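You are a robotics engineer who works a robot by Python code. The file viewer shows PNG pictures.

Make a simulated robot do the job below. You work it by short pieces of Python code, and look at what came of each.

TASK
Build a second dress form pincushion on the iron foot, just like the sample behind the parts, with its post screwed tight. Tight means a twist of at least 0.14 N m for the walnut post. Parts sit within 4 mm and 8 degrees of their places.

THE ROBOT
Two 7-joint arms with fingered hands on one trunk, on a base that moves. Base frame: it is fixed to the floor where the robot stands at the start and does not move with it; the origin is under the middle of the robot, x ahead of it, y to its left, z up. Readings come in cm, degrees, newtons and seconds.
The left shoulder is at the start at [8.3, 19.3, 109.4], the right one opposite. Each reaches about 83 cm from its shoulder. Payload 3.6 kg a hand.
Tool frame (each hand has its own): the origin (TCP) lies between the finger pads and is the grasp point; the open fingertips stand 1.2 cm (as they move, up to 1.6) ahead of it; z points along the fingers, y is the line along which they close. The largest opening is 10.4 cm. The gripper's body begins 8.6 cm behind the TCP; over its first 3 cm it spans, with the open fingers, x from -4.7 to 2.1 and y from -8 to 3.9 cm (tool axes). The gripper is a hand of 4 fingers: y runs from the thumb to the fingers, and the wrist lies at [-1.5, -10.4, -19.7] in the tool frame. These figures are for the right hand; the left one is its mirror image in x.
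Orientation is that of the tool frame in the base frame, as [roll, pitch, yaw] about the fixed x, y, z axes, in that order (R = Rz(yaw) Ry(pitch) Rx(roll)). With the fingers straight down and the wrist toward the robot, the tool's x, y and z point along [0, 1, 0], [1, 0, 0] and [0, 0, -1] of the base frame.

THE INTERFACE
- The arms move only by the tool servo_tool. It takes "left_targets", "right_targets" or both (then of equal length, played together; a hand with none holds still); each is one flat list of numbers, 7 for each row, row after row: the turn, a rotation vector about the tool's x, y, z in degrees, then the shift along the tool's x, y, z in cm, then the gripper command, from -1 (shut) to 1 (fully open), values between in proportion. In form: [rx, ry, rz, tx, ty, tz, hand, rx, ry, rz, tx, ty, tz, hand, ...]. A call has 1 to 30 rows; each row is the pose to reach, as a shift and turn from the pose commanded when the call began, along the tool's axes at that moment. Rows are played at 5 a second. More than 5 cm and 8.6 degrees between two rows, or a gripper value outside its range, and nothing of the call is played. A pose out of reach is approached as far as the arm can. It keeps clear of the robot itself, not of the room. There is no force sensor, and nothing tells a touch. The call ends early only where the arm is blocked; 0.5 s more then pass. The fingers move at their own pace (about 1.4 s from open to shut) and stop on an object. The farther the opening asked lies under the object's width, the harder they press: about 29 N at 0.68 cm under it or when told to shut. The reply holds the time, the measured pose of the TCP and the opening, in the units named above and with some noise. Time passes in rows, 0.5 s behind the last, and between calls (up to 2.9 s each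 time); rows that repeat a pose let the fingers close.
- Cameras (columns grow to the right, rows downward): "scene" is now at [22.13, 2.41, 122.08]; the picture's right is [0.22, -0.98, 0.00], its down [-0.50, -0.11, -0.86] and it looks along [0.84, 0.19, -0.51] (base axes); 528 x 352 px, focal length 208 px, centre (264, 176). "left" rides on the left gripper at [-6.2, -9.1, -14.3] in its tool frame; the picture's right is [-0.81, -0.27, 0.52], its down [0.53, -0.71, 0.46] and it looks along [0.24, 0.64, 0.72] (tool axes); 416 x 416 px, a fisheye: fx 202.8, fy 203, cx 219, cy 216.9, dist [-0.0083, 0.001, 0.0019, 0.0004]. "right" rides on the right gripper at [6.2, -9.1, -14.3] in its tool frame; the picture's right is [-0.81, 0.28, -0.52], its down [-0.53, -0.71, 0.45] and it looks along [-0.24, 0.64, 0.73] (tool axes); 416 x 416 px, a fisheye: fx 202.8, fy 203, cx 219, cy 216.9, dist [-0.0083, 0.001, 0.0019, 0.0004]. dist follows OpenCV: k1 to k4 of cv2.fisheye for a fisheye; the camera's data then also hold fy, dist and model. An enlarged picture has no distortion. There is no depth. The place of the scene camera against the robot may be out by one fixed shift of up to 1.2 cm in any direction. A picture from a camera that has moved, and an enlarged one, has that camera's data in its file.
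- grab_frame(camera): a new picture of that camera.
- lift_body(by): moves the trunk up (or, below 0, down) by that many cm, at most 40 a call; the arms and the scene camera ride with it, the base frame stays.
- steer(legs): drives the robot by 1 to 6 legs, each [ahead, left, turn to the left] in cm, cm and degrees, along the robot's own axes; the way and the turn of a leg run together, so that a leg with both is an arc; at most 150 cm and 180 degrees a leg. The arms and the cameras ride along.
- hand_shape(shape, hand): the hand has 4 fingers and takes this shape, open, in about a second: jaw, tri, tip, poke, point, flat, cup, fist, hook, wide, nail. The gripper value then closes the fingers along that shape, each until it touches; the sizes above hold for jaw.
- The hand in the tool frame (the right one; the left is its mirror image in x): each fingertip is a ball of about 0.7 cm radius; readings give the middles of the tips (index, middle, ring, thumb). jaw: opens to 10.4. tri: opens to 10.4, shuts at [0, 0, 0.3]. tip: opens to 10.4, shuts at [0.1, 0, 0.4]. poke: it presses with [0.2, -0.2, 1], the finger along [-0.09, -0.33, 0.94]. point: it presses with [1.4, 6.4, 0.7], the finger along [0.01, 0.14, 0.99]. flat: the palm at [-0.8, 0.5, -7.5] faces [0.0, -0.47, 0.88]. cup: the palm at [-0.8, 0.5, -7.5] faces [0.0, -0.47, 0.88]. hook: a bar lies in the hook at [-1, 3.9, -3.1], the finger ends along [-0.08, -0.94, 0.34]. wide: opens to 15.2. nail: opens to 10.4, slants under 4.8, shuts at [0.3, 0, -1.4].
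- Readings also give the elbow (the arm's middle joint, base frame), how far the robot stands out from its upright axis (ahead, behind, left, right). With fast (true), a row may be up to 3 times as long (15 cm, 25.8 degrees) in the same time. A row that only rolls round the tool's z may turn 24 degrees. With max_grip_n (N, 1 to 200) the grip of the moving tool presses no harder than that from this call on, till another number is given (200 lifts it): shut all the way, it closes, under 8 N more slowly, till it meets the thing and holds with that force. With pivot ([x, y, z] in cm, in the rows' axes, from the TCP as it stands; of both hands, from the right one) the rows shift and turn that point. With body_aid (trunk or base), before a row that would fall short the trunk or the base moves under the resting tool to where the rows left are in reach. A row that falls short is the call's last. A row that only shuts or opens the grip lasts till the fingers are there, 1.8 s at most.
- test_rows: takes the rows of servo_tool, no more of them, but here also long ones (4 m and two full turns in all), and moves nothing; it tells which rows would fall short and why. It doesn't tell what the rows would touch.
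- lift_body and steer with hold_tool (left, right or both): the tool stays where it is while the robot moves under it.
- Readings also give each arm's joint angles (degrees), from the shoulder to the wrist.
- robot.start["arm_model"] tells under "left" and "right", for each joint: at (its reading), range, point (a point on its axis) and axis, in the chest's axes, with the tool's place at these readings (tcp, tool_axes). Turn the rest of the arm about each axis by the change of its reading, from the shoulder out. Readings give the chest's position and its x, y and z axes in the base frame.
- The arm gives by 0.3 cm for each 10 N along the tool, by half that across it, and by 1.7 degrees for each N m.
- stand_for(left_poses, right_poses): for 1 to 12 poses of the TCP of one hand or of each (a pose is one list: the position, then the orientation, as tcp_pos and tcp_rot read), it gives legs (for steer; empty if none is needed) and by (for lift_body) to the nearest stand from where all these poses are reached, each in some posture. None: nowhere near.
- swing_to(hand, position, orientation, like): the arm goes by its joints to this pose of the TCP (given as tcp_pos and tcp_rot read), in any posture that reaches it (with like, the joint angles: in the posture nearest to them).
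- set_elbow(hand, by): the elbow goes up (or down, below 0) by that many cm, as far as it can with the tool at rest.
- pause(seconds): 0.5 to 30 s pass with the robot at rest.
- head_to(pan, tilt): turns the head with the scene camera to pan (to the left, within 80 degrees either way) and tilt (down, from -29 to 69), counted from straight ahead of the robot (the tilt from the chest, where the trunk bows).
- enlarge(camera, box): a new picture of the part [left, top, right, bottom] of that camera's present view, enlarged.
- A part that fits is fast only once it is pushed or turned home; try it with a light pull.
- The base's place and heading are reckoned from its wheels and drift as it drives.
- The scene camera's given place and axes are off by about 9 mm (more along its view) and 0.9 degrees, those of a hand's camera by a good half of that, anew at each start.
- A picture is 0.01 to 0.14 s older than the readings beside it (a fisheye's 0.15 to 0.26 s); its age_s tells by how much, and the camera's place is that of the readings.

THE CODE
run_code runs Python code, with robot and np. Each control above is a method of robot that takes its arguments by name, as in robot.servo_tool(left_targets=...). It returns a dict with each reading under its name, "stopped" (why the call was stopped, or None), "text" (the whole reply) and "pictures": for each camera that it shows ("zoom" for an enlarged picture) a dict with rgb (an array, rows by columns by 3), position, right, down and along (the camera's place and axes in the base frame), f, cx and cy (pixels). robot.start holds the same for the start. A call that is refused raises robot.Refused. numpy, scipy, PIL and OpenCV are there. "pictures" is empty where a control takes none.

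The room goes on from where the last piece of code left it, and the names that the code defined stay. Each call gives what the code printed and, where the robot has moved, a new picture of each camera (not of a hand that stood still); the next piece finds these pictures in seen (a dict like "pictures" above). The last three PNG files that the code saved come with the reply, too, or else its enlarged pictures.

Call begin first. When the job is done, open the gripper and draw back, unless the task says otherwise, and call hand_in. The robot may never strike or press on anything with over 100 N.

Request:
begin()

```text
The code runs in /workdir/runs/start0.
time: 0.0
left_tcp_pos: [44.49, 21.97, 118.3]
left_tcp_rot: [180.0, 0.0, 90.0]
left_gripper_width: 10.36
left_shape: jaw
left_fingertips: [[-0.7, 5.83, 0.31], [1.11, 5.92, 0.44], [2.78, 6.09, -0.03], [0.0, -5.9, 0.22]]
left_joint angles: [28.6, 131.4, 40.6, 111.4, 115.7, -72.0, 45.2]
left_elbow: [12.52, 41.58, 131.27]
right_tcp_pos: [54.55, -23.98, 110.08]
right_tcp_rot: [179.9, 0.0, 90.0]
right_gripper_width: 10.34
right_shape: jaw
right_fingertips: [[0.74, 5.84, 0.26], [-1.11, 5.95, 0.37], [-2.83, 5.85, 0.04], [0.0, -5.87, 0.15]]
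right_joint angles: [119.3, 49.1, -44.0, 103.4, -112.7, 107.3, -139.7]
right_elbow: [30.36, -41.4, 109.9]
trunk travel left (down, up): [-32.5, 21.1]
robot x, y, heading: [-0.2, -0.07, 0.1]
stands out: [62.2, 27.9, 49.3, 49.4]
chest position: [6.62, 0.07, 110.53]
chest axes: [[0.8388, 0.0, -0.5444], [0.0, 1.0, 0.0], [0.5444, 0.0, 0.8388]]
head pan, tilt: [12.5, 31.0]
at 0 s; pictures: scene, right, left
```

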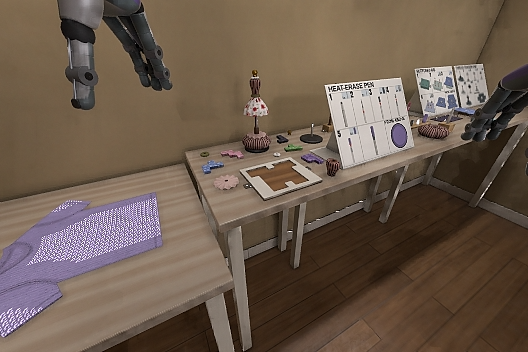

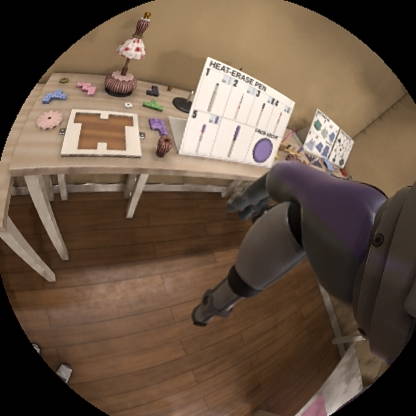

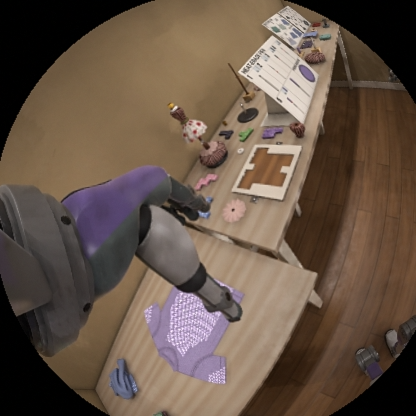

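```python
from PIL import Image
import json
print(robot.start.keys())
print(robot.start["arm_model"])
def sv(p,name):
    Image.fromarray(np.asarray(p['rgb']).astype('uint8')).save(name)
z1=robot.enlarge(camera="scene",box=[180,60,360,210])
p=z1['pictures']['zoom']; print({k:v for k,v in p.items() if k!='rgb'},p['rgb'].shape)
z2=robot.enlarge(camera="scene",box=[220,62,300,160])
z3=robot.enlarge(camera="scene",box=[270,110,360,185])
```

```text
dict_keys(['stopped', 'text', 'time', 'left_tcp_pos', 'left_tcp_rot', 'left_gripper_width', 'left_shape', 'left_fingertips', 'left_joint angles', 'left_elbow', 'right_tcp_pos', 'right_tcp_rot', 'right_gripper_width', 'right_shape', 'right_fingertips', 'right_joint angles', 'right_elbow', 'trunk travel left (down, up)', 'robot x, y, heading', 'stands out', 'chest position', 'chest axes', 'head pan, tilt', 'pictures', 'arm_model'])
{'left': {'at': [28.6, 131.44, 40.57, 111.44, 115.67, -72.04, 45.18], 'range': [[-66.0, 170.0], [-23.0, 147.0], [-147.0, 147.0], [2.0, 144.0], [-164.0, 164.0], [-115.0, 115.0], [-172.0, 172.0]], 'point': [[2.0, 12.46, 0.0], [2.0, 19.26, 0.0], [-0.96, 26.28, 5.44], [-6.62, 41.4, 20.44], [-2.23, 36.75, 27.69], [7.94, 23.54, 37.97], [13.11, 23.54, 36.08]], 'axis': [[0.0, -1.0, 0.0], [0.878, 0.0, 0.4786], [0.3168, -0.7497, -0.5811], [0.8436, 0.5027, -0.1887], [-0.5193, 0.6746, -0.5246], [-0.2426, -0.7049, -0.6665], [-0.9396, -0.0002, 0.3422]], 'slides': [False, False, False, False, False, False, False], 'tcp': [27.44, 22.05, 27.11], 'tool_axes': [[-0.0002, 1.0, 0.0], [0.8388, 0.0002, 0.5445], [0.5445, 0.0001, -0.8388]]}, 'right': {'at': [119.34, 49.05, -43.99, 103.41, -112.7, 107.29, -139.69], 'range': [[-66.0, 170.0], [-23.0, 147.0], [-147.0, 147.0], [2.0, 144.0], [-164.0, 164.0], [-115.0, 115.0], [-172.0,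 172.0]], 'point': [[2.0, -12.46, 0.0], [2.0, -19.26, 0.0], [7.35, -26.33, 3.01], [20.13, -41.5, 12.6], [21.54, -37.64, 21.35], [20.94, -25.54, 36.73], [26.11, -25.54, 34.86]], 'axis': [[0.0, -1.0, 0.0], [0.49, 0.0, -0.8717], [0.5713, -0.7553, 0.3211], [-0.814, -0.4716, 0.3391], [-0.0307, 0.6179, 0.7856], [-0.2209, 0.7624, -0.6082], [0.9399, -0.0001, -0.3415]], 'slides': [False, False, False, False, False, False, False], 'tcp': [40.45, -24.04, 25.89], 'tool_axes': [[0.0, 1.0, -0.0002], [0.8383, 0.0001, 0.5451], [0.5451, -0.0002, -0.8383]]}}
{'position': array([ 22.13,   2.41, 122.08]), 'right': array([ 0.2168, -0.9762,  0.    ]), 'down': array([-0.5026, -0.1116, -0.8573]), 'along': array([ 0.8369,  0.1858, -0.5149]), 'f': 488.8, 'cx': 249.9, 'cy': 272.2, 'age_s': 0.1} (352, 528, 3)
at 0 s; pictures: 002_zoom.png, 003_zoom.png, 004_zoom.png
```

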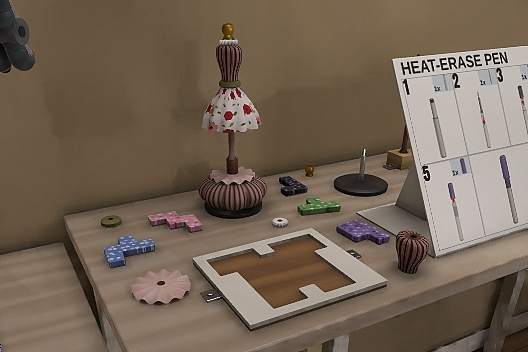

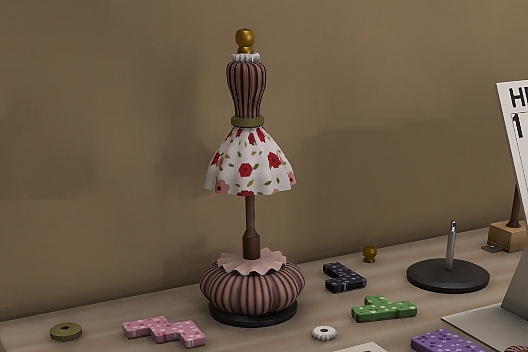

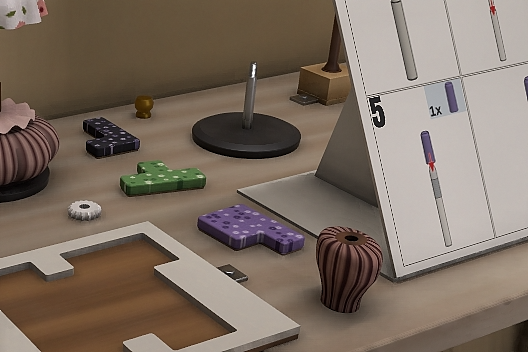

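```python
z1=robot.enlarge(camera="scene",box=[390,55,510,155])
z2=robot.enlarge(camera="right",box=[260,90,370,200])
z3=robot.enlarge(camera="left",box=[200,10,350,160])
```

```text
at 0 s; pictures: 005_zoom.png, 006_zoom.png, 007_zoom.png
```

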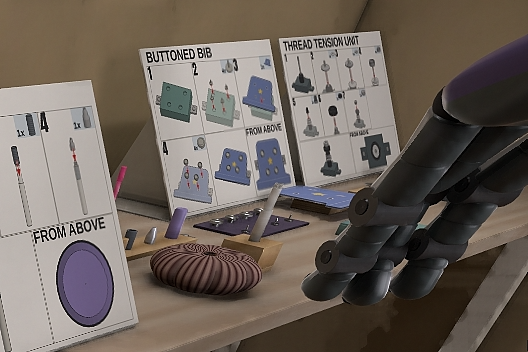

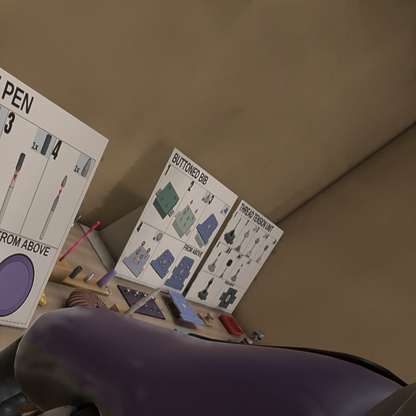

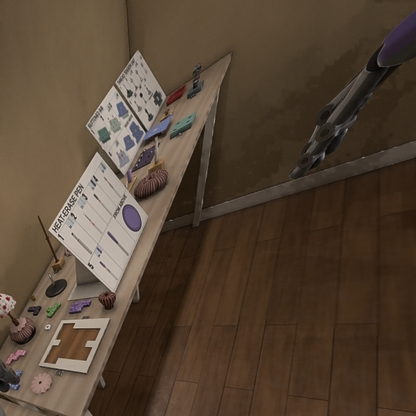

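```python
import cv2
from scipy.spatial.transform import Rotation as Rot
np.set_printoptions(precision=2,suppress=True)
def ray(p,u,v):
    if 'dist' in p and p.get('dist') is not None and p.get('model','fisheye')!='pinhole' :
        K=np.array([[p['f'],0,p['cx']],[0,p.get('fy',p['f']),p['cy']],[0,0,1.]])
        x=(u-p['cx'])/p['f']; y=(v-p['cy'])/p.get('fy',p['f'])
        rd=np.hypot(x,y); k=p['dist']; th=rd
        for _ in range(20):
            th=rd/(1+k[0]*th**2+k[1]*th**4+k[2]*th**6+k[3]*th**8)
        d=np.array([np.sin(th)*x/max(rd,1e-9),np.sin(th)*y/max(rd,1e-9),np.cos(th)])
    else:
        d=np.array([(u-p['cx'])/p['f'],(v-p['cy'])/p['f'],1.])
    w=d[0]*np.array(p['right'])+d[1]*np.array(p['down'])+d[2]*np.array(p['along'])
    return np.array(p['position'],float),w/np.linalg.norm(w)
def proj(p,X):
    d=np.array(X,float)-np.array(p['position'])
    c=np.array([d@p['right'],d@p['down'],d@p['along']])
    if 'dist' in p and p.get('dist') is not None:
        r=np.hypot(c[0],c[1]); th=np.arctan2(r,c[2]);k=p['dist']
        rd=th*(1+k[0]*th**2+k[1]*th**4+k[2]*th**6+k[3]*th**8)
        return np.array([p['cx']+p['f']*rd*c[0]/r,p['cy']+p.get('fy',p['f'])*rd*c[1]/r])
    return np.array([p['cx']+p['f']*c[0]/c[2],p['cy']+p['f']*c[1]/c[2]])
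def onz(p,u,v,z):
    o,d=ray(p,u,v); return o+d*(z-o[2])/d[2]
def tri(*obs):
    A=np.zeros((3,3));b=np.zeros(3);R=[ray(*o) for o in obs]
    for o,d in R:
        M=np.eye(3)-np.outer(d,d);A+=M;b+=M@o
    X=np.linalg.solve(A,b)
    return X,np.array([np.linalg.norm(np.cross(X-o,d)) for o,d in R])
S=robot.start['pictures']
for k in S: print(k,{a:b for a,b in S[k].items() if a!='rgb'})
print('bodice',tri((S['scene'],332,160),(S['right'],165,140),(S['left'],298,126)))
print('collar',tri((S['scene'],276,154),(S['right'],128,104),(S['left'],240,150)))
print('frill',tri((S['scene'],226,181),(S['right'],49,119),(S['left'],234,210)))
print('top',tri((S['scene'],254,72),(S['right'],147,15),(S['left'],171,106)))
print('foot',tri((S['scene'],311,138),(S['left'],248,115)))
print('cushion',tri((S['scene'],433,129),(S['left'],315,56)))
```

```text
scene {'position': array([ 22.13,   2.41, 122.08]), 'right': array([ 0.22, -0.98,  0.  ]), 'down': array([-0.5 , -0.11, -0.86]), 'along': array([ 0.84,  0.19, -0.51]), 'f': 208.3, 'cx': 264.0, 'cy': 176.0, 'age_s': 0.1}
right {'position': array([ 45.42, -17.86, 124.54]), 'right': array([ 0.28, -0.81,  0.52]), 'down': array([-0.71, -0.53, -0.46]), 'along': array([ 0.65, -0.24, -0.72]), 'f': 202.8, 'cx': 219.0, 'cy': 216.9, 'fy': 203.0, 'dist': array([-0.01,  0.  ,  0.  ,  0.  ]), 'model': 'fisheye', 'age_s': 0.229}
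left {'position': array([ 35.43,  15.87, 132.75]), 'right': array([-0.28, -0.81, -0.52]), 'down': array([-0.71,  0.53, -0.46]), 'along': array([ 0.65,  0.24, -0.72]), 'f': 202.8, 'cx': 219.0, 'cy': 216.9, 'fy': 203.0, 'dist': array([-0.01,  0.  ,  0.  ,  0.  ]), 'model': 'fisheye', 'age_s': 0.21}
bodice (array([88.29, -7.  , 90.24]), array([0.8 , 0.48, 0.46]))
collar (array([100.84,  14.15,  85.12]), array([0.58, 0.23, 0.43]))
frill (array([76.39, 26.73, 85.11]), array([0.59, 0.32, 0.5 ]))
top (array([106.5 ,  24.17, 114.82]), array([0.92, 0.42, 0.59]))
foot (array([117.52,   1.  ,  87.13]), array([0.05, 0.05]))
cushion (array([131.92, -54.17,  90.65]), array([0.11, 0.11]))
at 0 s; pictures: none, as the robot has not moved
```

```python
for n,(u,v) in dict(fl=(219,224),bl=(185,151),f2=(350,180),f3=(470,139),b2=(320,124),lfr=(233,280),lbr=(184,165),lf2=(60,350)).items(): print(n,onz(S['scene'],u,v,85))
ims=[]
for pan,tilt in [(60,35),(-30,35),(-70,35)]:
    r=robot.head_to(pan=pan,tilt=tilt-20)
    g=robot.grab_frame(camera='scene')
    sv(g['pictures']['scene'],f'h{pan}.png')
print(r['text'])
```

```text
fl [57.22 21.72 85.  ]
bl [95.48 53.66 85.  ]
f2 [ 86.1 -12.9  85. ]
f3 [138.76 -75.28  85.  ]
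b2 [147.91  -3.6   85.  ]
lfr [43.9  13.24 85.  ]
lbr [83.73 47.15 85.  ]
lf2 [28.3 34.  85. ]
time: 5.1
left_tcp_pos: [44.49, 21.97, 118.3]
left_tcp_rot: [180.0, 0.0, 90.0]
left_gripper_width: 10.36
left_shape: jaw
left_fingertips: [[-0.7, 5.83, 0.31], [1.11, 5.92, 0.44], [2.78, 6.09, -0.03], [0.0, -5.9, 0.22]]
left_joint angles: [28.6, 131.4, 40.6, 111.4, 115.7, -72.0, 45.2]
left_elbow: [12.52, 41.58, 131.27]
right_tcp_pos: [54.55, -23.98, 110.08]
right_tcp_rot: [179.9, 0.0, 90.0]
right_gripper_width: 10.34
right_shape: jaw
right_fingertips: [[0.74, 5.84, 0.26], [-1.11, 5.95, 0.37], [-2.83, 5.85, 0.04], [0.0, -5.87, 0.15]]
right_joint angles: [119.3, 49.1, -44.0, 103.4, -112.7, 107.3, -139.7]
right_elbow: [30.36, -41.4, 109.9]
trunk travel left (down, up): [-32.5, 21.1]
robot x, y, heading: [-0.2, -0.07, 0.1]
stands out: [62.2, 27.9, 49.3, 49.4]
chest position: [6.62, 0.07, 110.53]
chest axes: [[0.8388, 0.0, -0.5444], [0.0, 1.0, 0.0], [0.5444, 0.0, 0.8388]]
head pan, tilt: [-69.9, 15.0]
at 5 s; pictures: scene, h60.png, h-30.png, h-70.png
```

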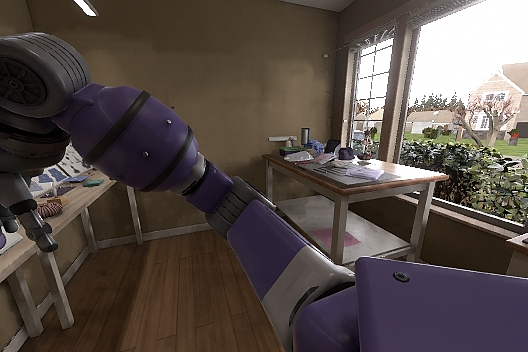

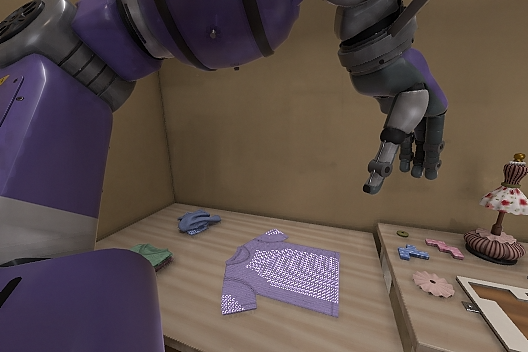

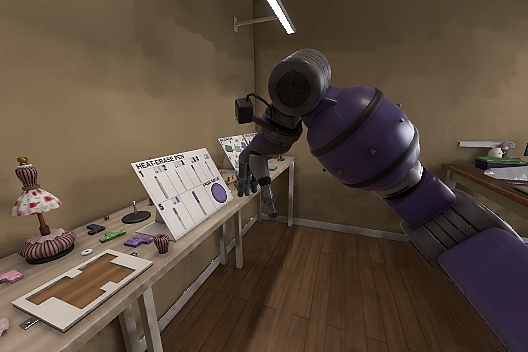

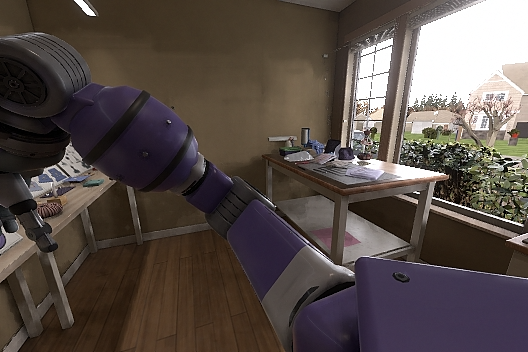

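```python
r=robot.head_to(pan=0,tilt=30)
r=robot.lift_body(by=20)
print(r['text'])
A0=np.array([57.2,21.7]); es=np.array([0.644,-0.765]); ed=np.array([0.765,0.644])
print(A0+50*es-55*ed)
```

```text
time: 9.9
left_tcp_pos: [44.42, 22.13, 138.19]
left_tcp_rot: [-179.9, 0.0, 89.9]
left_gripper_width: 10.36
left_shape: jaw
left_fingertips: [[-0.7, 5.83, 0.31], [1.11, 5.92, 0.44], [2.78, 6.09, -0.03], [0.0, -5.9, 0.22]]
left_joint angles: [-2.5, 139.7, 36.6, 100.3, 118.0, -63.5, 38.9]
left_elbow: [9.28, 38.35, 153.74]
right_tcp_pos: [54.75, -24.05, 129.94]
right_tcp_rot: [-180.0, 0.1, 90.2]
right_gripper_width: 10.38
right_shape: jaw
right_fingertips: [[0.74, 5.84, 0.26], [-1.11, 5.95, 0.37], [-2.83, 5.85, 0.04], [0.0, -5.87, 0.15]]
right_joint angles: [105.6, 45.8, -60.3, 87.5, -111.8, 94.5, -145.1]
right_elbow: [24.89, -39.85, 133.65]
trunk travel left (down, up): [-52.5, 1.1]
robot x, y, heading: [-0.19, -0.07, 0.1]
stands out: [62.3, 26.0, 46.0, 47.5]
chest position: [-0.44, 0.12, 130.37]
chest axes: [[0.9838, 0.0, -0.1791], [0.0, 1.0, 0.0], [0.1791, 0.0, 0.9838]]
head pan, tilt: [0.0, 30.0]
[ 47.33 -51.97]
at 10 s; pictures: scene, right, left
```

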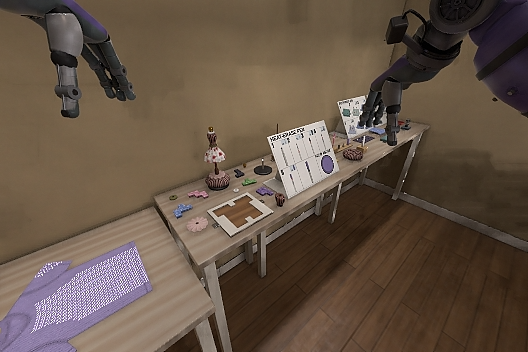

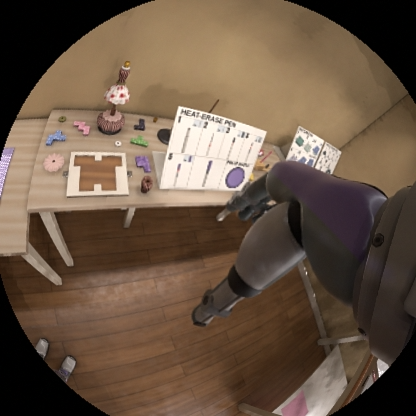

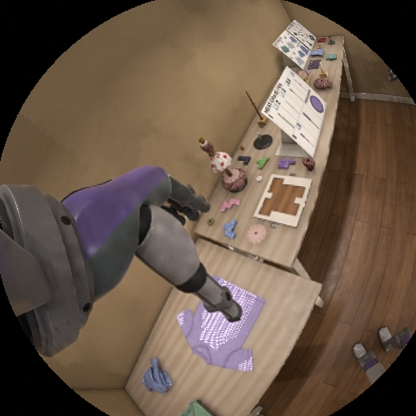

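```python
r=robot.steer(legs=[[25,-45,0],[22,-7,40]])
print(r['text'])
r=robot.head_to(pan=0,tilt=35)
```

```text
time: 16.5
left_tcp_pos: [66.36, 1.44, 138.31]
left_tcp_rot: [179.8, 0.1, 129.7]
left_gripper_width: 10.36
left_shape: jaw
left_fingertips: [[-0.7, 5.83, 0.31], [1.11, 5.92, 0.44], [2.78, 6.09, -0.03], [0.0, -5.9, 0.22]]
left_joint angles: [-2.3, 139.6, 36.6, 100.4, 118.0, -63.5, 39.0]
left_elbow: [29.12, -8.53, 153.83]
right_tcp_pos: [103.68, -27.41, 130.3]
right_tcp_rot: [179.8, 0.0, 129.9]
right_gripper_width: 10.38
right_shape: jaw
right_fingertips: [[0.74, 5.84, 0.26], [-1.11, 5.95, 0.37], [-2.83, 5.85, 0.04], [0.0, -5.87, 0.15]]
right_joint angles: [105.7, 45.9, -60.2, 87.6, -111.8, 94.5, -145.0]
right_elbow: [91.25, -58.47, 133.54]
trunk travel left (down, up): [-52.3, 1.4]
robot x, y, heading: [46.7, -43.63, 39.9]
stands out: [62.1, 26.0, 46.1, 47.5]
chest position: [45.95, -44.11, 130.45]
chest axes: [[0.7565, 0.6295, -0.1774], [-0.6396, 0.7687, -0.0002], [0.1362, 0.1136, 0.9841]]
head pan, tilt: [0.0, 30.0]
at 18 s; pictures: scene, right, left
```

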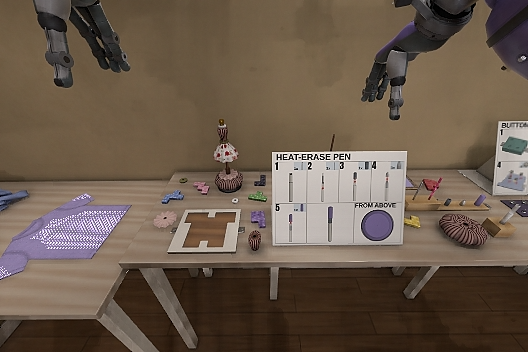

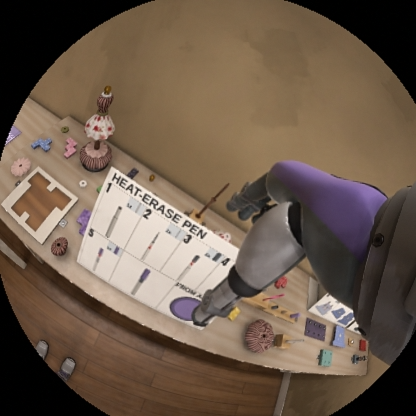

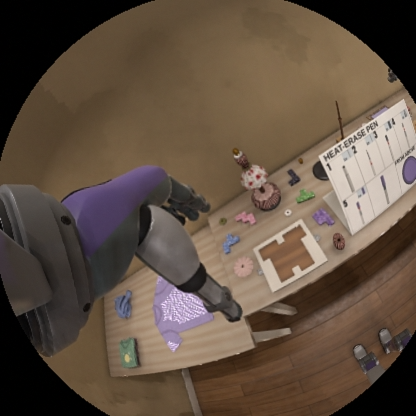

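```python
import time
ST={'last':r}
GR={'left':1.0,'right':1.0}
def upd(r):
    if 'left_tcp_pos' in r: ST['last']=r
    return r
def Rm(rpy): return Rot.from_euler('xyz',rpy,degrees=True).as_matrix()
def rpy(R): return Rot.from_matrix(R).as_euler('xyz',degrees=True)
def pose(h):
    r=ST['last']; return np.array(r[h+'_tcp_pos'],float),Rm(r[h+'_tcp_rot'])
def Rz(a): return Rot.from_euler('z',a,degrees=True).as_matrix()
def Rx(a): return Rot.from_euler('x',a,degrees=True).as_matrix()
def Ry(a): return Rot.from_euler('y',a,degrees=True).as_matrix()
def brief(r=None):
    r=r or ST['last']
    print('t',r.get('time'),'stopped',r.get('stopped'))
    for h in('left','right'):
        print(h,r[h+'_tcp_pos'],r[h+'_tcp_rot'],'w',r[h+'_gripper_width'],r[h+'_shape'],'q',r[h+'_joint angles'],'el',r[h+'_elbow'])
    print('base',r['robot x, y, heading'],'chest',r['chest position'],'trunk',r['trunk travel left (down, up)'])
z=robot.enlarge(camera='right',box=[170,170,260,260])
z=robot.enlarge(camera='scene',box=[190,110,270,200])
z=robot.enlarge(camera='scene',box=[400,160,528,260])
g=robot.grab_frame(camera='scene'); print(g.keys())
```

```text
dict_keys(['stopped', 'text', 'taken', 'pictures'])
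at 18 s; pictures: 021_zoom.png, 022_zoom.png, 023_zoom.png
```

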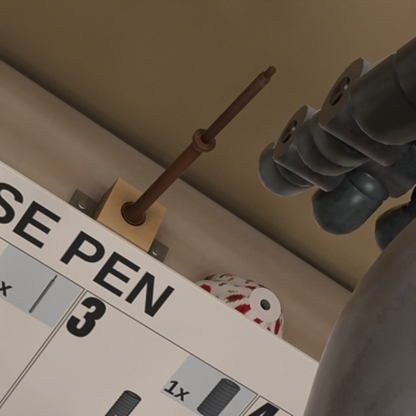

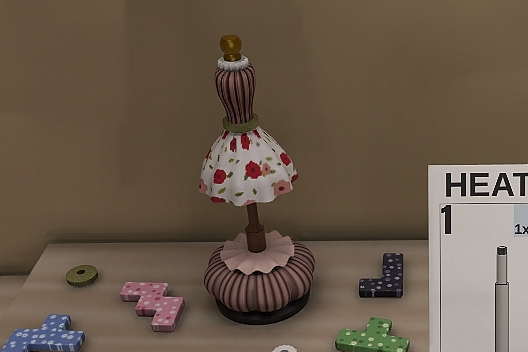

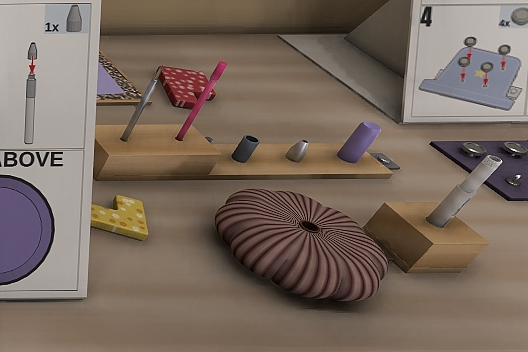

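```python
r=upd(robot.steer(legs=[[14,0,0]]))
brief()
r=upd(robot.head_to(pan=0,tilt=45))
```

```text
t 19.5 stopped None
left [77.25, 10.0, 138.35] [179.8, 0.0, 129.5] w 10.36 jaw q [-2.2, 139.6, 36.6, 100.4, 118.0, -63.6, 39.0] el [40.13, 0.27, 153.67]
right [114.56, -18.81, 130.16] [179.7, 0.1, 129.7] w 10.38 jaw q [105.7, 45.9, -60.2, 87.6, -111.8, 94.5, -145.0] el [101.85, -50.23, 133.7]
base [57.33, -35.08, 39.6] chest [56.73, -35.36, 130.4] trunk [-52.3, 1.4]
at 21 s; pictures: scene, right, left
```

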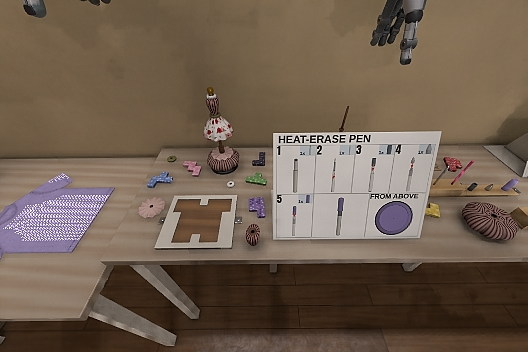

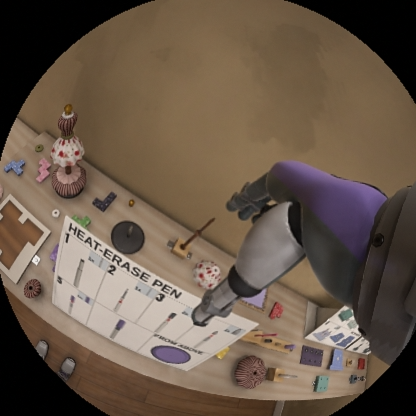

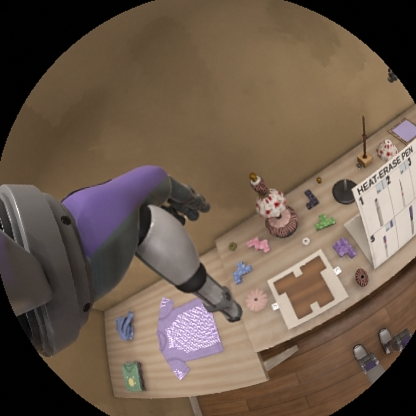

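```python
WF={'o':np.array([57.33,-35.08,0.]),'R':Rz(40.0)}
def toW(X): return WF['R'].T@(np.array(X,float)-WF['o'])
def toB(X): return WF['R']@np.array(X,float)+WF['o']
def poseW(h):
    p,R=pose(h); return toW(p),WF['R'].T@R
CAL={c:np.zeros(6) for c in('left','right','scene')}  # dt (cm, mount frame), drot (deg, mount frame)
PICS={}
def mount(cam):
    if cam=='scene':
        g=robot.grab_frame(camera='scene')['pictures']['scene']
        return WF['R'].T@np.array([g['right'],g['down'],g['along']]).T
    return poseW(cam)[1]
def wrap(p,cam,M):
    q=dict(p); q['cam']=cam; q['M']=M
    q['p0']=toW(p['position']); q['R0']=WF['R'].T@np.array([p['right'],p['down'],p['along']]).T
    return cor(q)
def cor(q,c=None):
    c=CAL[q['cam']] if c is None else c
    M=q['M']; q['position']=q['p0']+M@c[:3]
    R=M@Rot.from_rotvec(c[3:],degrees=True).as_matrix()@M.T@q['R0']
    q['right'],q['down'],q['along']=R.T
    return q
def full(cam,name=None):
    g=robot.grab_frame(camera=cam)['pictures'][cam]
    M=WF['R'].T@np.array([g['right'],g['down'],g['along']]).T if cam=='scene' else poseW(cam)[1]
    q=wrap(g,cam,M)
    if name: PICS[name]=q
    return q
def snap(cam,X,size,name,f=None):
    """enlarged picture round the W point X; size = width in cm at that point"""
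    f=f or full(cam)
    u,v=proj(f,X); dist=np.linalg.norm(np.array(X)-f['position'])
    H,Wd=f['rgb'].shape[:2]
    hw=max(size/dist*f['f']/2,Wd/12*0.6); hh=hw*H/Wd
    u=min(max(u,hw),Wd-hw); v=min(max(v,hh),H-hh)
    box=[int(round(x)) for x in(u-hw,v-hh,u+hw,v+hh)]
    z=robot.enlarge(camera=cam,box=box)['pictures']['zoom']
    q=wrap(z,cam,f['M']); PICS[name]=q
    return q
def show(names,out,scale=2,marks=None,curves=None,cols=2,grid=True):
    ims=[]
    for n in names:
        q=PICS[n]; im=cv2.resize(np.ascontiguousarray(q['rgb']).astype('uint8'),None,fx=scale,fy=scale,interpolation=cv2.INTER_CUBIC)
        H,Wd=q['rgb'].shape[:2]
        if grid:
            for x in range(0,Wd,50):
                cv2.line(im,(int(x*scale),0),(int(x*scale),8),(255,255,0),1); cv2.putText(im,str(x),(int(x*scale)+2,20),0,0.4,(255,255,0),1)
            for y in range(50,H,50):
                cv2.line(im,(0,int(y*scale)),(8,int(y*scale)),(255,255,0),1); cv2.putText(im,str(y),(10,int(y*scale)+4),0,0.4,(255,255,0),1)
        cv2.putText(im,n,(30,im.shape[0]-8),0,0.6,(0,255,255),1)
        for X in (marks if marks is not None else []):
            if (np.array(X)-q['position'])@q['along']<=0 and 'dist' not in q: continue
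            u,v=proj(q,X)*scale
            if abs(u)<1e4 and abs(v)<1e4: cv2.drawMarker(im,(int(round(u-.5)),int(round(v-.5))),(0,255,0),cv2.MARKER_CROSS,9,1)
        for C in (curves or []):
            pts=np.array([proj(q,X)*scale-0.5 for X in C])
            if np.abs(pts).max()<1e4: cv2.polylines(im,[np.round(pts*16).astype(np.int32)],False,(0,255,255),1,cv2.LINE_AA,4)
        ims.append(im)
    H=max(i.shape[0] for i in ims);Wd=max(i.shape[1] for i in ims)
    cols=min(cols,len(ims)); rows=(len(ims)+cols-1)//cols
    can=np.zeros((rows*H,cols*Wd,3),'uint8')
    for k,i in enumerate(ims): can[(k//cols)*H:(k//cols)*H+i.shape[0],(k%cols)*Wd:(k%cols)*Wd+i.shape[1]]=i
    Image.fromarray(can).save(out)
def circ(c,r,R=np.eye(3),n=48):
    a=np.linspace(0,2*np.pi,n+1); return np.array(c)+(R@np.array([r*np.cos(a),r*np.sin(a),0*a])).T
# arm model
AM=robot.start['arm_model']
def fk(h,q):
    m=AM[h]; R=np.eye(3); t=np.zeros(3); P=[];Ax=[]
    for i in range(7):
        a=np.array(m['axis'][i]);a=a/np.linalg.norm(a); p=np.array(m['point'][i])
        P.append(R@p+t);Ax.append(R@a)
        Ri=Rot.from_rotvec(a*np.radians(q[i]-m['at'][i])).as_matrix()
        t=R@(p-Ri@p)+t; R=R@Ri
    return R@np.array(m['tcp'])+t, R@np.array(m['tool_axes']).T, np.array(P),np.array(Ax)
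def chestW():
    r=ST['last']; return toW(r['chest position']),WF['R'].T@np.array(r['chest axes']).T
def fkW(h,q,ch=None):
    c,C=ch or chestW(); p,R,P,Ax=fk(h,q); return c+C@p,C@R,c+P@C.T
for h in('left','right'):
    p,R,P=fkW(h,ST['last'][h+'_joint angles']); print(h,p,poseW(h)[0],rpy(R),rpy(poseW(h)[1]));print(P, toW(ST['last'][h+'_elbow']))
fs,fl,fr=full('scene','s0'),full('left','l0'),full('right','r0')
pts=dict(foot=tri((fl,347,190),(fr,128,236)),skirt=tri((fl,388,148),(fr,208,272)),posttop=tri((fl,363,118),(fr,215,219),(fs,348,106)),
 cushion=tri((fr,251,372),(fs,489,214)),bodice=tri((fl,362,277),(fr,32,288),(fs,253,228)),collar=tri((fl,305,241),(fr,56,213),(fs,231,183)),
 knob=tri((fl,319,179),(fr,131,202)),belt=tri((fl,232,246),(fr,38,148),(fs,172,158)),frill=tri((fl,256,298),(fs,152,206)),
 cardTL=tri((fr,64,215),(fs,273,132),(fl,354,188)),cardTR=tri((fr,258,323),(fs,442,131)),cardBL=tri((fr,53,303),(fs,271,238),(fl,378,264)),cardBR=tri((fr,189,370),(fs,420,238)),stop=tri((fl,253,177),(fr,68,108),(fs,210,90)))
for k,v in pts.items(): print(k,v)
```

```text
left [ 44.37  21.84 138.28] [ 44.37  21.87 138.27] [179.9    0.11  89.58] [179.9   0.   89.5]
[[  1.47  12.59 130.1 ]
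 [  1.51  19.39 130.1 ]
 [  3.11  25.44 137.06]
 [  9.35  38.24 153.88]
 [ 17.85  34.6  156.71]
 [ 33.91  23.45 157.98]
 [ 37.22  23.42 153.59]] [  9.55  38.14 153.67]
right [ 54.31 -24.3  130.21] [ 54.33 -24.35 130.12] [179.78   0.05  89.69] [179.8   0.1  89.7]
[[  1.3  -12.33 130.1 ]
 [  1.25 -19.13 130.1 ]
 [  7.69 -25.9  130.72]
 [ 24.39 -39.94 133.77]
 [ 31.91 -36.87 139.01]
 [ 43.78 -25.72 149.89]
 [ 47.11 -25.75 145.52]] [ 24.37 -40.22 133.7 ]
foot (array([ 70.53, -12.86,  85.98]), array([0.01, 0.01]))
skirt (array([ 72.97, -40.53,  88.19]), array([0.16, 0.16]))
posttop (array([ 76.97, -29.05, 107.74]), array([0.57, 0.89, 0.81]))
cushion (array([ 45.35, -64.12,  91.58]), array([0.15, 0.15]))
bodice (array([41.38,  2.43, 90.31]), array([0.33, 0.78, 0.7 ]))
collar (array([63.6 , 11.52, 84.99]), array([0.11, 0.52, 0.42]))
knob (array([81.66, -7.27, 86.08]), array([0.18, 0.18]))
belt (array([77.8 , 37.29, 85.43]), array([0.25, 0.3 , 0.26]))
frill (array([53.96, 36.6 , 84.98]), array([0.44, 0.44]))
cardTL (array([ 55.89,  -3.13, 111.97]), array([0.47, 0.67, 0.33]))
cardTR (array([ 55.64, -44.58, 112.4 ]), array([0.27, 0.27]))
cardBL (array([41.34, -3.66, 86.73]), array([0.61, 1.57, 1.1 ]))
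cardBR (array([ 41.27, -45.92,  85.46]), array([0.47, 0.47]))
stop (array([ 74.39,  15.45, 114.67]), array([0.29, 0.29, 0.53]))
at 21 s; pictures: none, as the robot has not moved
```

```python
from scipy.optimize import least_squares
CMD={h:poseW(h) for h in('left','right')}
def sync(h=None):
    for k in([h] if h else('left','right')): CMD[k]=poseW(k)
def rows_for(h,poses,g):
    p0,R0=CMD[h]; out=[]
    for k,(p,R) in enumerate(poses):
        gi=g[k] if hasattr(g,'__len__') else g
        out+=list(Rot.from_matrix(R0.T@R).as_rotvec(degrees=True))+list(R0.T@(p-p0))+[gi]
    return [float(x) for x in out]
def interp(a,b,step,astep,nmin=1):
    (p0,R0),(p1,R1)=a,b; rv=Rot.from_matrix(R0.T@R1).as_rotvec()
    n=max(nmin,int(np.ceil(np.linalg.norm(p1-p0)/step)),int(np.ceil(np.degrees(np.linalg.norm(rv))/astep)))
    return [(p0+(p1-p0)*k/n,R0@Rot.from_rotvec(rv*k/n).as_matrix()) for k in range(1,n+1)]
def play(h,poses,g=None,quiet=False,**kw):
    g=GR[h] if g is None else g
    i=0
    while i<len(poses):
        ch=poses[i:i+20]; gg=g[i:i+20] if hasattr(g,'__len__') else g
        r=upd(robot.servo_tool(**{h+'_targets':rows_for(h,ch,gg)},**kw)); i+=20
        GR[h]=gg[-1] if hasattr(gg,'__len__') else gg
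        CMD[h]=ch[-1]
        p,R=poseW(h); e=p-ch[-1][0]; ea=np.degrees(Rot.from_matrix(R@ch[-1][1].T).as_rotvec())
        if r['stopped'] or np.linalg.norm(e)>1.5:
            print('!! stopped',r['stopped'],'err',e,ea); print(r['text'][:600]); sync(h); return False
    if not quiet: print(h,'at',p,rpy(R),'err',e,ea,'w',r[h+'_gripper_width'],'q',r[h+'_joint angles'])
    return True
def mv(h,p=None,R=None,g=None,step=3.5,astep=7,d=None,nmin=1,**kw):
    p=CMD[h][0] if p is None else np.array(p,float); R=CMD[h][1] if R is None else R
    if d is not None: p=p+np.array(d,float)
    return play(h,interp(CMD[h],(p,R),step,astep,nmin),g,**kw)
def test(h,poses):
    t=robot.test_rows(**{h+'_targets':rows_for(h,poses,GR[h])}); return t['text']
def Rdown(yaw): # tool down; yaw = heading (W) of the tool's y (thumb -> fingers)
    return Rz(yaw)@np.array([[0,1,0],[1,0,0],[0,0,-1.]])
def ik(h,p,R,q0,ch=None,it=60):
    c,C=ch or chestW(); pl=C.T@(np.array(p)-c); Rl=C.T@R
    q=np.array(q0,float); rg=np.array(AM[h]['range'])
    for _ in range(it):
        pp,RR,P,Ax=fk(h,q); e=np.r_[(pl-pp)/20,Rot.from_matrix(Rl@RR.T).as_rotvec()]
        if np.linalg.norm(e)<1e-3: break
        J=np.r_[np.cross(Ax,pp-P).T/20,Ax.T]
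        Wt=np.ones(7)
        for _ in range(3):
            Jw=J*Wt; dq=np.degrees(Wt*(Jw.T@np.linalg.solve(Jw@Jw.T+0.003*np.eye(6),e)))
            bad=((q+dq<rg[:,0]+1)&(dq<0)&(q<rg[:,0]+3))|((q+dq>rg[:,1]-1)&(dq>0)&(q>rg[:,1]-3))
            if not bad.any(): break
            Wt[bad]=0
        m=np.abs(dq).max(); dq*=min(1,20/max(m,1e-9)); q=np.clip(q+dq,rg[:,0]+1,rg[:,1]-1)
    return q,np.linalg.norm(e)
snap('right',[70.5,-12.9,88],16,'a',fr); snap('right',[77,-29,97],30,'b',fr); snap('left',[74.4,15.4,106],20,'c',fl); snap('left',[74.4,15.4,92],20,'d',fl)
show('abcd','o.png',scale=1.5)
```

```text
at 21 s; pictures: o.png
```

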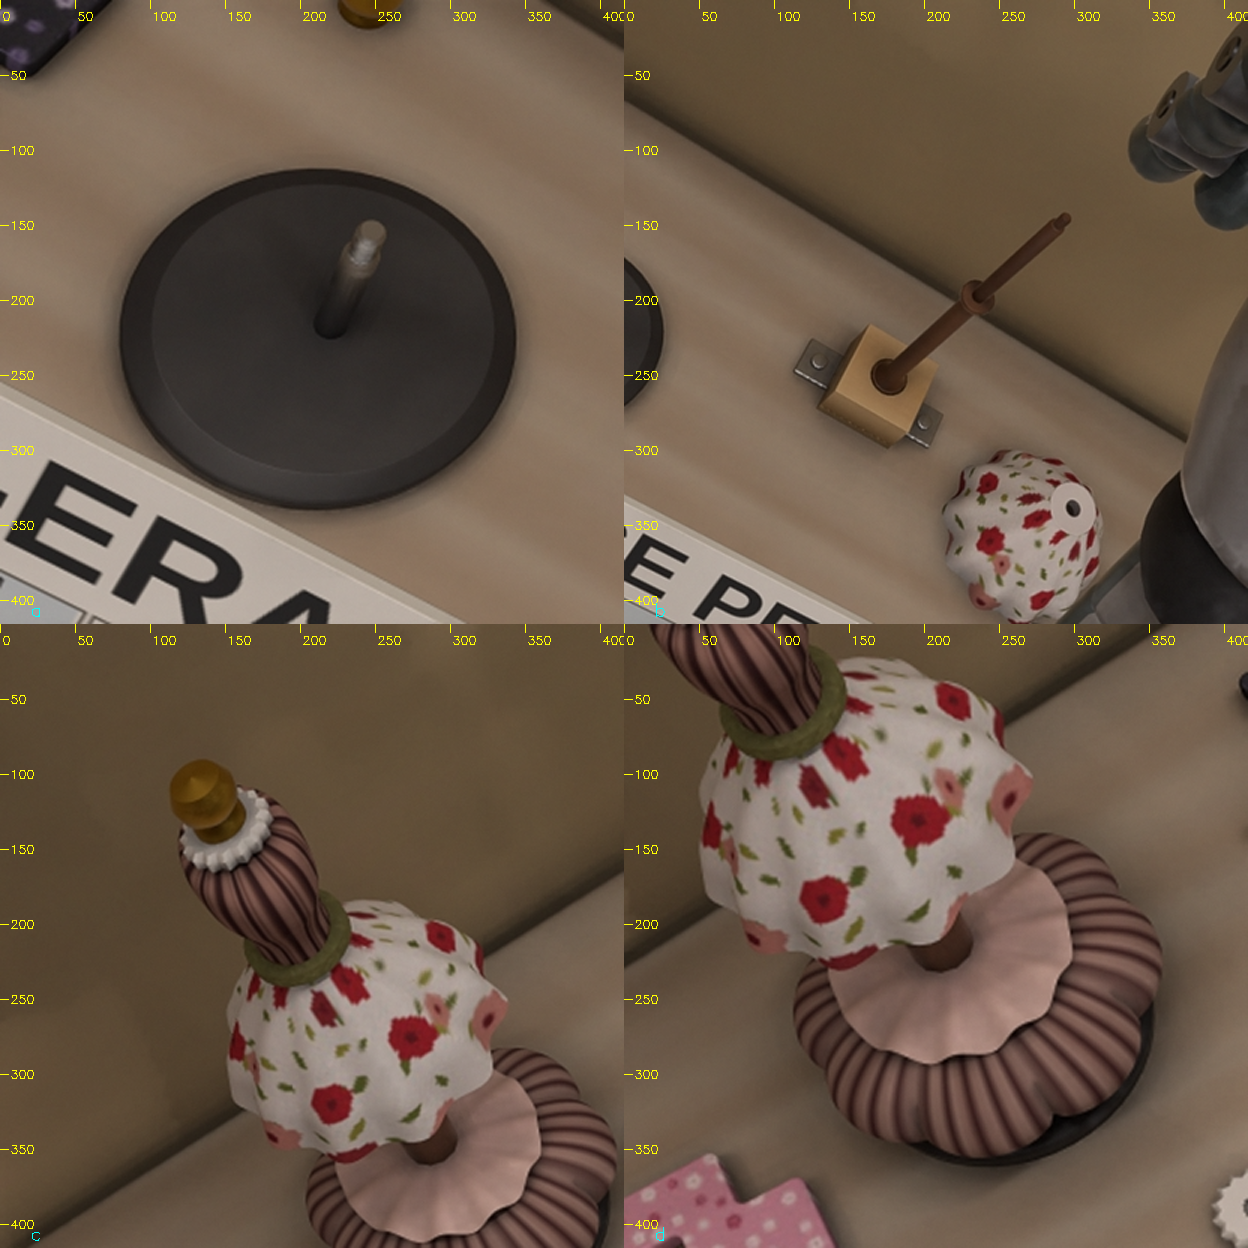

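```python
CAMT={'left':(np.array([-6.2,-9.1,-14.3]),np.array([[-0.81,-0.27,0.52],[0.53,-0.71,0.46],[0.24,0.64,0.72]]).T),
      'right':(np.array([6.2,-9.1,-14.3]),np.array([[-0.81,0.28,-0.52],[-0.53,-0.71,0.45],[-0.24,0.64,0.73]]).T)}
def campix(h,p,R,X):
    t,Rc=CAMT[h]; q=dict(PICS['l0' if h=='left' else 'r0']); q['position']=p+R@t; q['right'],q['down'],q['along']=(R@Rc).T
    return proj(q,X)
cardc=np.array([48.5,-24,99])
LP=[([40,10,130],Rdown(-20)),([38,-2,128],Rdown(-50)),([35,-2,126],Rdown(-20)@Rx(25)),([38,5,128],Rdown(-40)@Rx(-20)),([40,2,126],Rdown(-30)@Ry(25)),([36,4,128],Rdown(-20)@Ry(-25)),([36,0,126],Rdown(15))]
q=ST['last']['left_joint angles']
for p,R in LP:
    q,e=ik('left',p,R,q); print(campix('left',np.array(p),R,cardc),q,round(e,3),fkW('left',q)[2][[3,5]].ravel())
print(test('left',[(np.array(p,float),R) for p,R in LP]))
```

```text
[347.67 173.13] [ -7.36 143.6   42.05 119.23 114.04 -46.55  45.03] 0.0 [ 11.66  36.27 154.48  30.7   14.98 149.73]
[270.68 204.56] [-39.44 146.    77.49 113.84 105.85 -54.7   32.05] 0.0 [ 22.98  34.33 147.37  32.43   6.97 147.72]
[274.75 137.17] [-39.5  146.    76.23 107.55 112.65 -74.26  63.75] 0.376 [ 23.03  34.35 147.29  35.22   8.14 148.92]
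[320.52 221.29] [-40.01 122.37  76.29 135.89  76.52 -46.93  53.5 ] 0.0 [ 16.81  44.13 141.77  26.27  16.79 142.97]
[338.   133.08] [-35.02 146.    73.27 124.4   81.85 -73.46  60.22] 0.213 [ 21.71  34.39 148.8   28.16   6.41 145.09]
[286.22 218.85] [-44.   125.06  81.56 127.28  99.52 -54.81  66.31] 0.0 [ 18.39  43.16 141.59  29.5   16.68 145.25]
[375.57 206.05] [-33.44 146.    76.16 123.98  93.58 -83.96 113.78] 0.35 [ 21.1   34.36 149.45  27.05   6.13 147.06]
left hand would fall short: row 3, 4, 5, 6, 7 (row 3: joint 2 at its end (1 is at the shoulder); short by 3.2 cm and 35.0 degrees; another posture of the arm reaches the last pose; with body_aid the robot looks for a place from which the rows are in reach)
left fingertips at the last pose, as now bent (base frame): [[88.8, -7.6, 125.7], [87.4, -6.5, 125.6], [86.1, -5.5, 126.0], [81.6, -16.8, 125.8]]
at 21 s; pictures: scene
```

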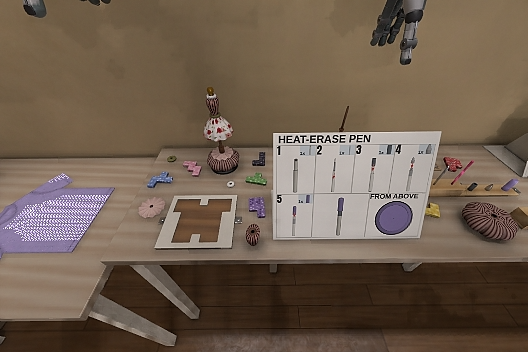

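```python
rng=np.random.default_rng(1)
def margin(h,q):
    rg=np.array(AM[h]['range']); return np.minimum(q-rg[:,0],rg[:,1]-q).min()
def sample(h,N=250):
    out=[]; sg=1 if h=='left' else -1
    q0=np.array(ST['last'][h+'_joint angles'])
    for _ in range(N):
        p=np.array([rng.uniform(35,55),rng.uniform(0,22) if h=='left' else rng.uniform(-55,-25),rng.uniform(125,136)])
        R=Rdown(sg*rng.uniform(-80,20))@Rx(rng.uniform(-30,25))@Ry(rng.uniform(-30,30))
        u,v=campix(h,p,R,cardc)
        if h=='right': u=438-u
        if not(u>235 and np.hypot(u-219,v-217)<140): continue
        q,e=ik(h,p,R,q0,it=30)
        if e<2e-3 and margin(h,q)>8 and np.abs(q-q0).max()<70: out.append((p,R,q))
    return out
def spread(L,R0,n):
    sel=[];Rs=[R0]
    for _ in range(n):
        d=[min(Rot.from_matrix(R.T@x[1]).magnitude() for R in Rs) for x in L]; k=int(np.argmax(d)); sel.append(L[k]); Rs.append(L[k][1])
    o=[];cur=R0
    while sel:
        k=int(np.argmin([Rot.from_matrix(cur.T@x[1]).magnitude() for x in sel])); o.append(sel.pop(k)); cur=o[-1][1]
    return o
CP={}
for h in('left','right'):
    L=sample(h); CP[h]=spread(L,CMD[h][1],6); print(h,len(L))
    for p,R,q in CP[h]: print(p,rpy(R),q,campix(h,p,R,cardc))
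    print(test(h,[(p,R) for p,R,q in CP[h]]))
```

```text
left 44
[ 49.23  19.18 127.99] [-156.7    25.38   86.95] [-33.95 138.23  45.6   76.41 143.77 -68.13  17.54] [343.55 198.03]
[ 37.76   9.33 130.88] [-177.11    0.07   53.63] [-11.28 138.44  48.6  116.96 123.79 -50.99  23.  ] [302.9 165.9]
[ 42.22  18.68 128.79] [-159.16   23.89   43.06] [-36.22 138.72  52.23  77.13 149.25 -84.68 -18.36] [242.19 138.5 ]
[ 37.05  11.53 134.42] [149.05  14.92  44.49] [ -6.32 106.94  42.32 129.92 119.79 -28.86  14.77] [312.28 269.36]
[ 38.51   1.56 125.82] [153.55 -18.09  25.69] [-26.22 129.74  49.22 135.47  56.93 -14.74  44.2 ] [307.01 233.47]
[ 35.79  11.63 130.05] [-174.35  -21.06   14.2 ] [-12.17 128.79  53.38 124.97 121.46 -51.67 -18.04] [248.42 160.87]
every row is in reach
left fingertips at the last pose, as now bent (base frame): [[81.8, -6.8, 129.1], [82.8, -5.5, 129.6], [83.8, -4.4, 130.6], [72.4, 0.1, 130.5]]
right 11
[ 42.12 -39.1  133.9 ] [-172.21  -12.48   85.64] [ 106.11   69.07  -49.41   86.18  -91.15  104.53 -155.37] [133.93 248.96]
[ 43.97 -30.13 126.42] [171.72 -20.98  86.15] [  83.9    82.62  -47.2   116.98  -95.23   68.1  -132.19] [165.06 301.69]
[ 53.86 -25.93 128.6 ] [177.68 -28.71 100.28] [  91.92   54.86  -47.29   80.06  -86.78   79.32 -157.27] [189.49 341.19]
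[ 35.78 -34.97 132.24] [-172.94   -4.93  102.29] [ 103.01   76.5   -47.09  104.8   -81.57  103.73 -160.11] [160.93 222.5 ]
[ 43.96 -27.12 125.57] [-175.67   15.31   98.82] [ 102.48   59.7   -61.74  115.14 -109.7   101.82 -146.26] [128.25 239.33]
[ 43.71 -25.59 126.63] [161.07   9.38 103.63] [  91.59   76.35  -53.9   130.72 -114.17   72.8  -143.83] [120.28 298.41]
every row is in reach
right fingertips at the last pose, as now bent (base frame): [[109.8, -21.6, 128.2], [111.3, -22.5, 128.4], [112.5, -23.5, 129.1], [104.2, -31.2, 124.6]]
at 21 s; pictures: scene
```

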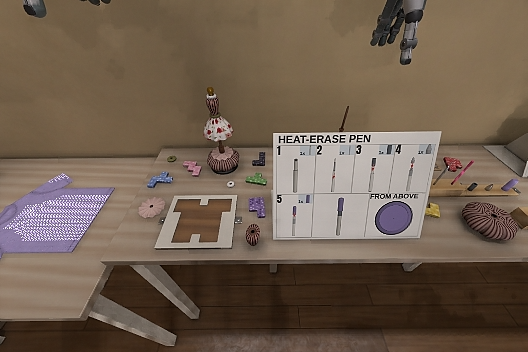

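```python
CV=[]
def calshots(h,tag):
    f=full(h,tag+'f')
    for k,X in enumerate([[48.5,-14,99],[48.5,-35,99]]):
        snap(h,X,32,tag+'z%d'%k,f); CV.append(tag+'z%d'%k)
    for k,(X,s) in enumerate([([70.5,-12.9,88],16),([74.4,15.4,100],34)]):
        u,v=proj(f,X)
        if np.hypot(u-219,v-217)<190: snap(h,X,s,tag+'o%d'%k,f)
calshots('left','cl0'); calshots('right','cr0')
for k,(p,R,q) in enumerate(CP['left']):
    if not mv('left',p,R): break
    upd(robot.pause(seconds=0.5))
    calshots('left','cl%d'%(k+1))
show(['cl%dz0'%k for k in range(7)]+['cl3z1','cl5z1'],'o.png',scale=1,cols=3,grid=False)
brief()
```

```text
left at [ 49.13  19.13 127.95] [-156.8   25.7   86.8] err [-0.1  -0.05 -0.04] [-0.33 -0.07 -0.11] w 10.36 q [-38.8, 135.7, 53.8, 76.0, 137.7, -70.7, 20.5]
left at [ 37.76   9.29 130.91] [-177.3   -0.3   53.5] err [-0.   -0.04  0.03] [ 0.18 -0.37 -0.13] w 10.36 q [-16.7, 135.5, 55.6, 117.2, 118.5, -55.3, 26.5]
left at [ 42.42  18.69 128.53] [-159.    24.    43.1] err [ 0.19  0.01 -0.26] [ 0.03  0.18 -0.02] w 10.36 q [-42.2, 135.9, 63.4, 77.2, 142.3, -88.0, -13.6]
left at [ 37.04  11.58 134.51] [149.2  14.9  44.6] err [-0.01  0.05  0.09] [0.12 0.08 0.08] w 10.36 q [-23.7, 103.4, 62.7, 129.9, 112.9, -34.7, 20.4]
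left at [ 38.59   1.55 125.88] [153.8 -18.4  25.7] err [ 0.08 -0.02  0.06] [ 0.35 -0.18  0.09] w 10.36 q [-34.6, 126.3, 59.4, 135.5, 64.6, -21.2, 33.9]
left at [ 35.84  11.63 130.17] [-174.1  -20.9   14. ] err [0.05 0.   0.12] [ 0.18  0.22 -0.11] w 10.36 q [-14.2, 128.0, 56.2, 124.8, 120.4, -53.4, -17.2]
t 33.5 stopped None
left [77.33, -3.13, 130.16] [-174.1, -20.9, 54.0] w 10.36 jaw q [-14.2, 128.0, 56.1, 124.8, 120.3, -53.3, -17.0] el [39.52, 5.21, 148.51]
right [114.68, -18.71, 130.14] [179.7, 0.1, 129.7] w 10.38 jaw q [106.0, 46.0, -60.5, 87.6, -111.6, 94.4, -144.9] el [101.82, -50.13, 133.76]
base [57.34, -35.07, 39.6] chest [56.85, -35.3, 130.46] trunk [-52.3, 1.4]
at 33 s; pictures: scene, left, o.png
```

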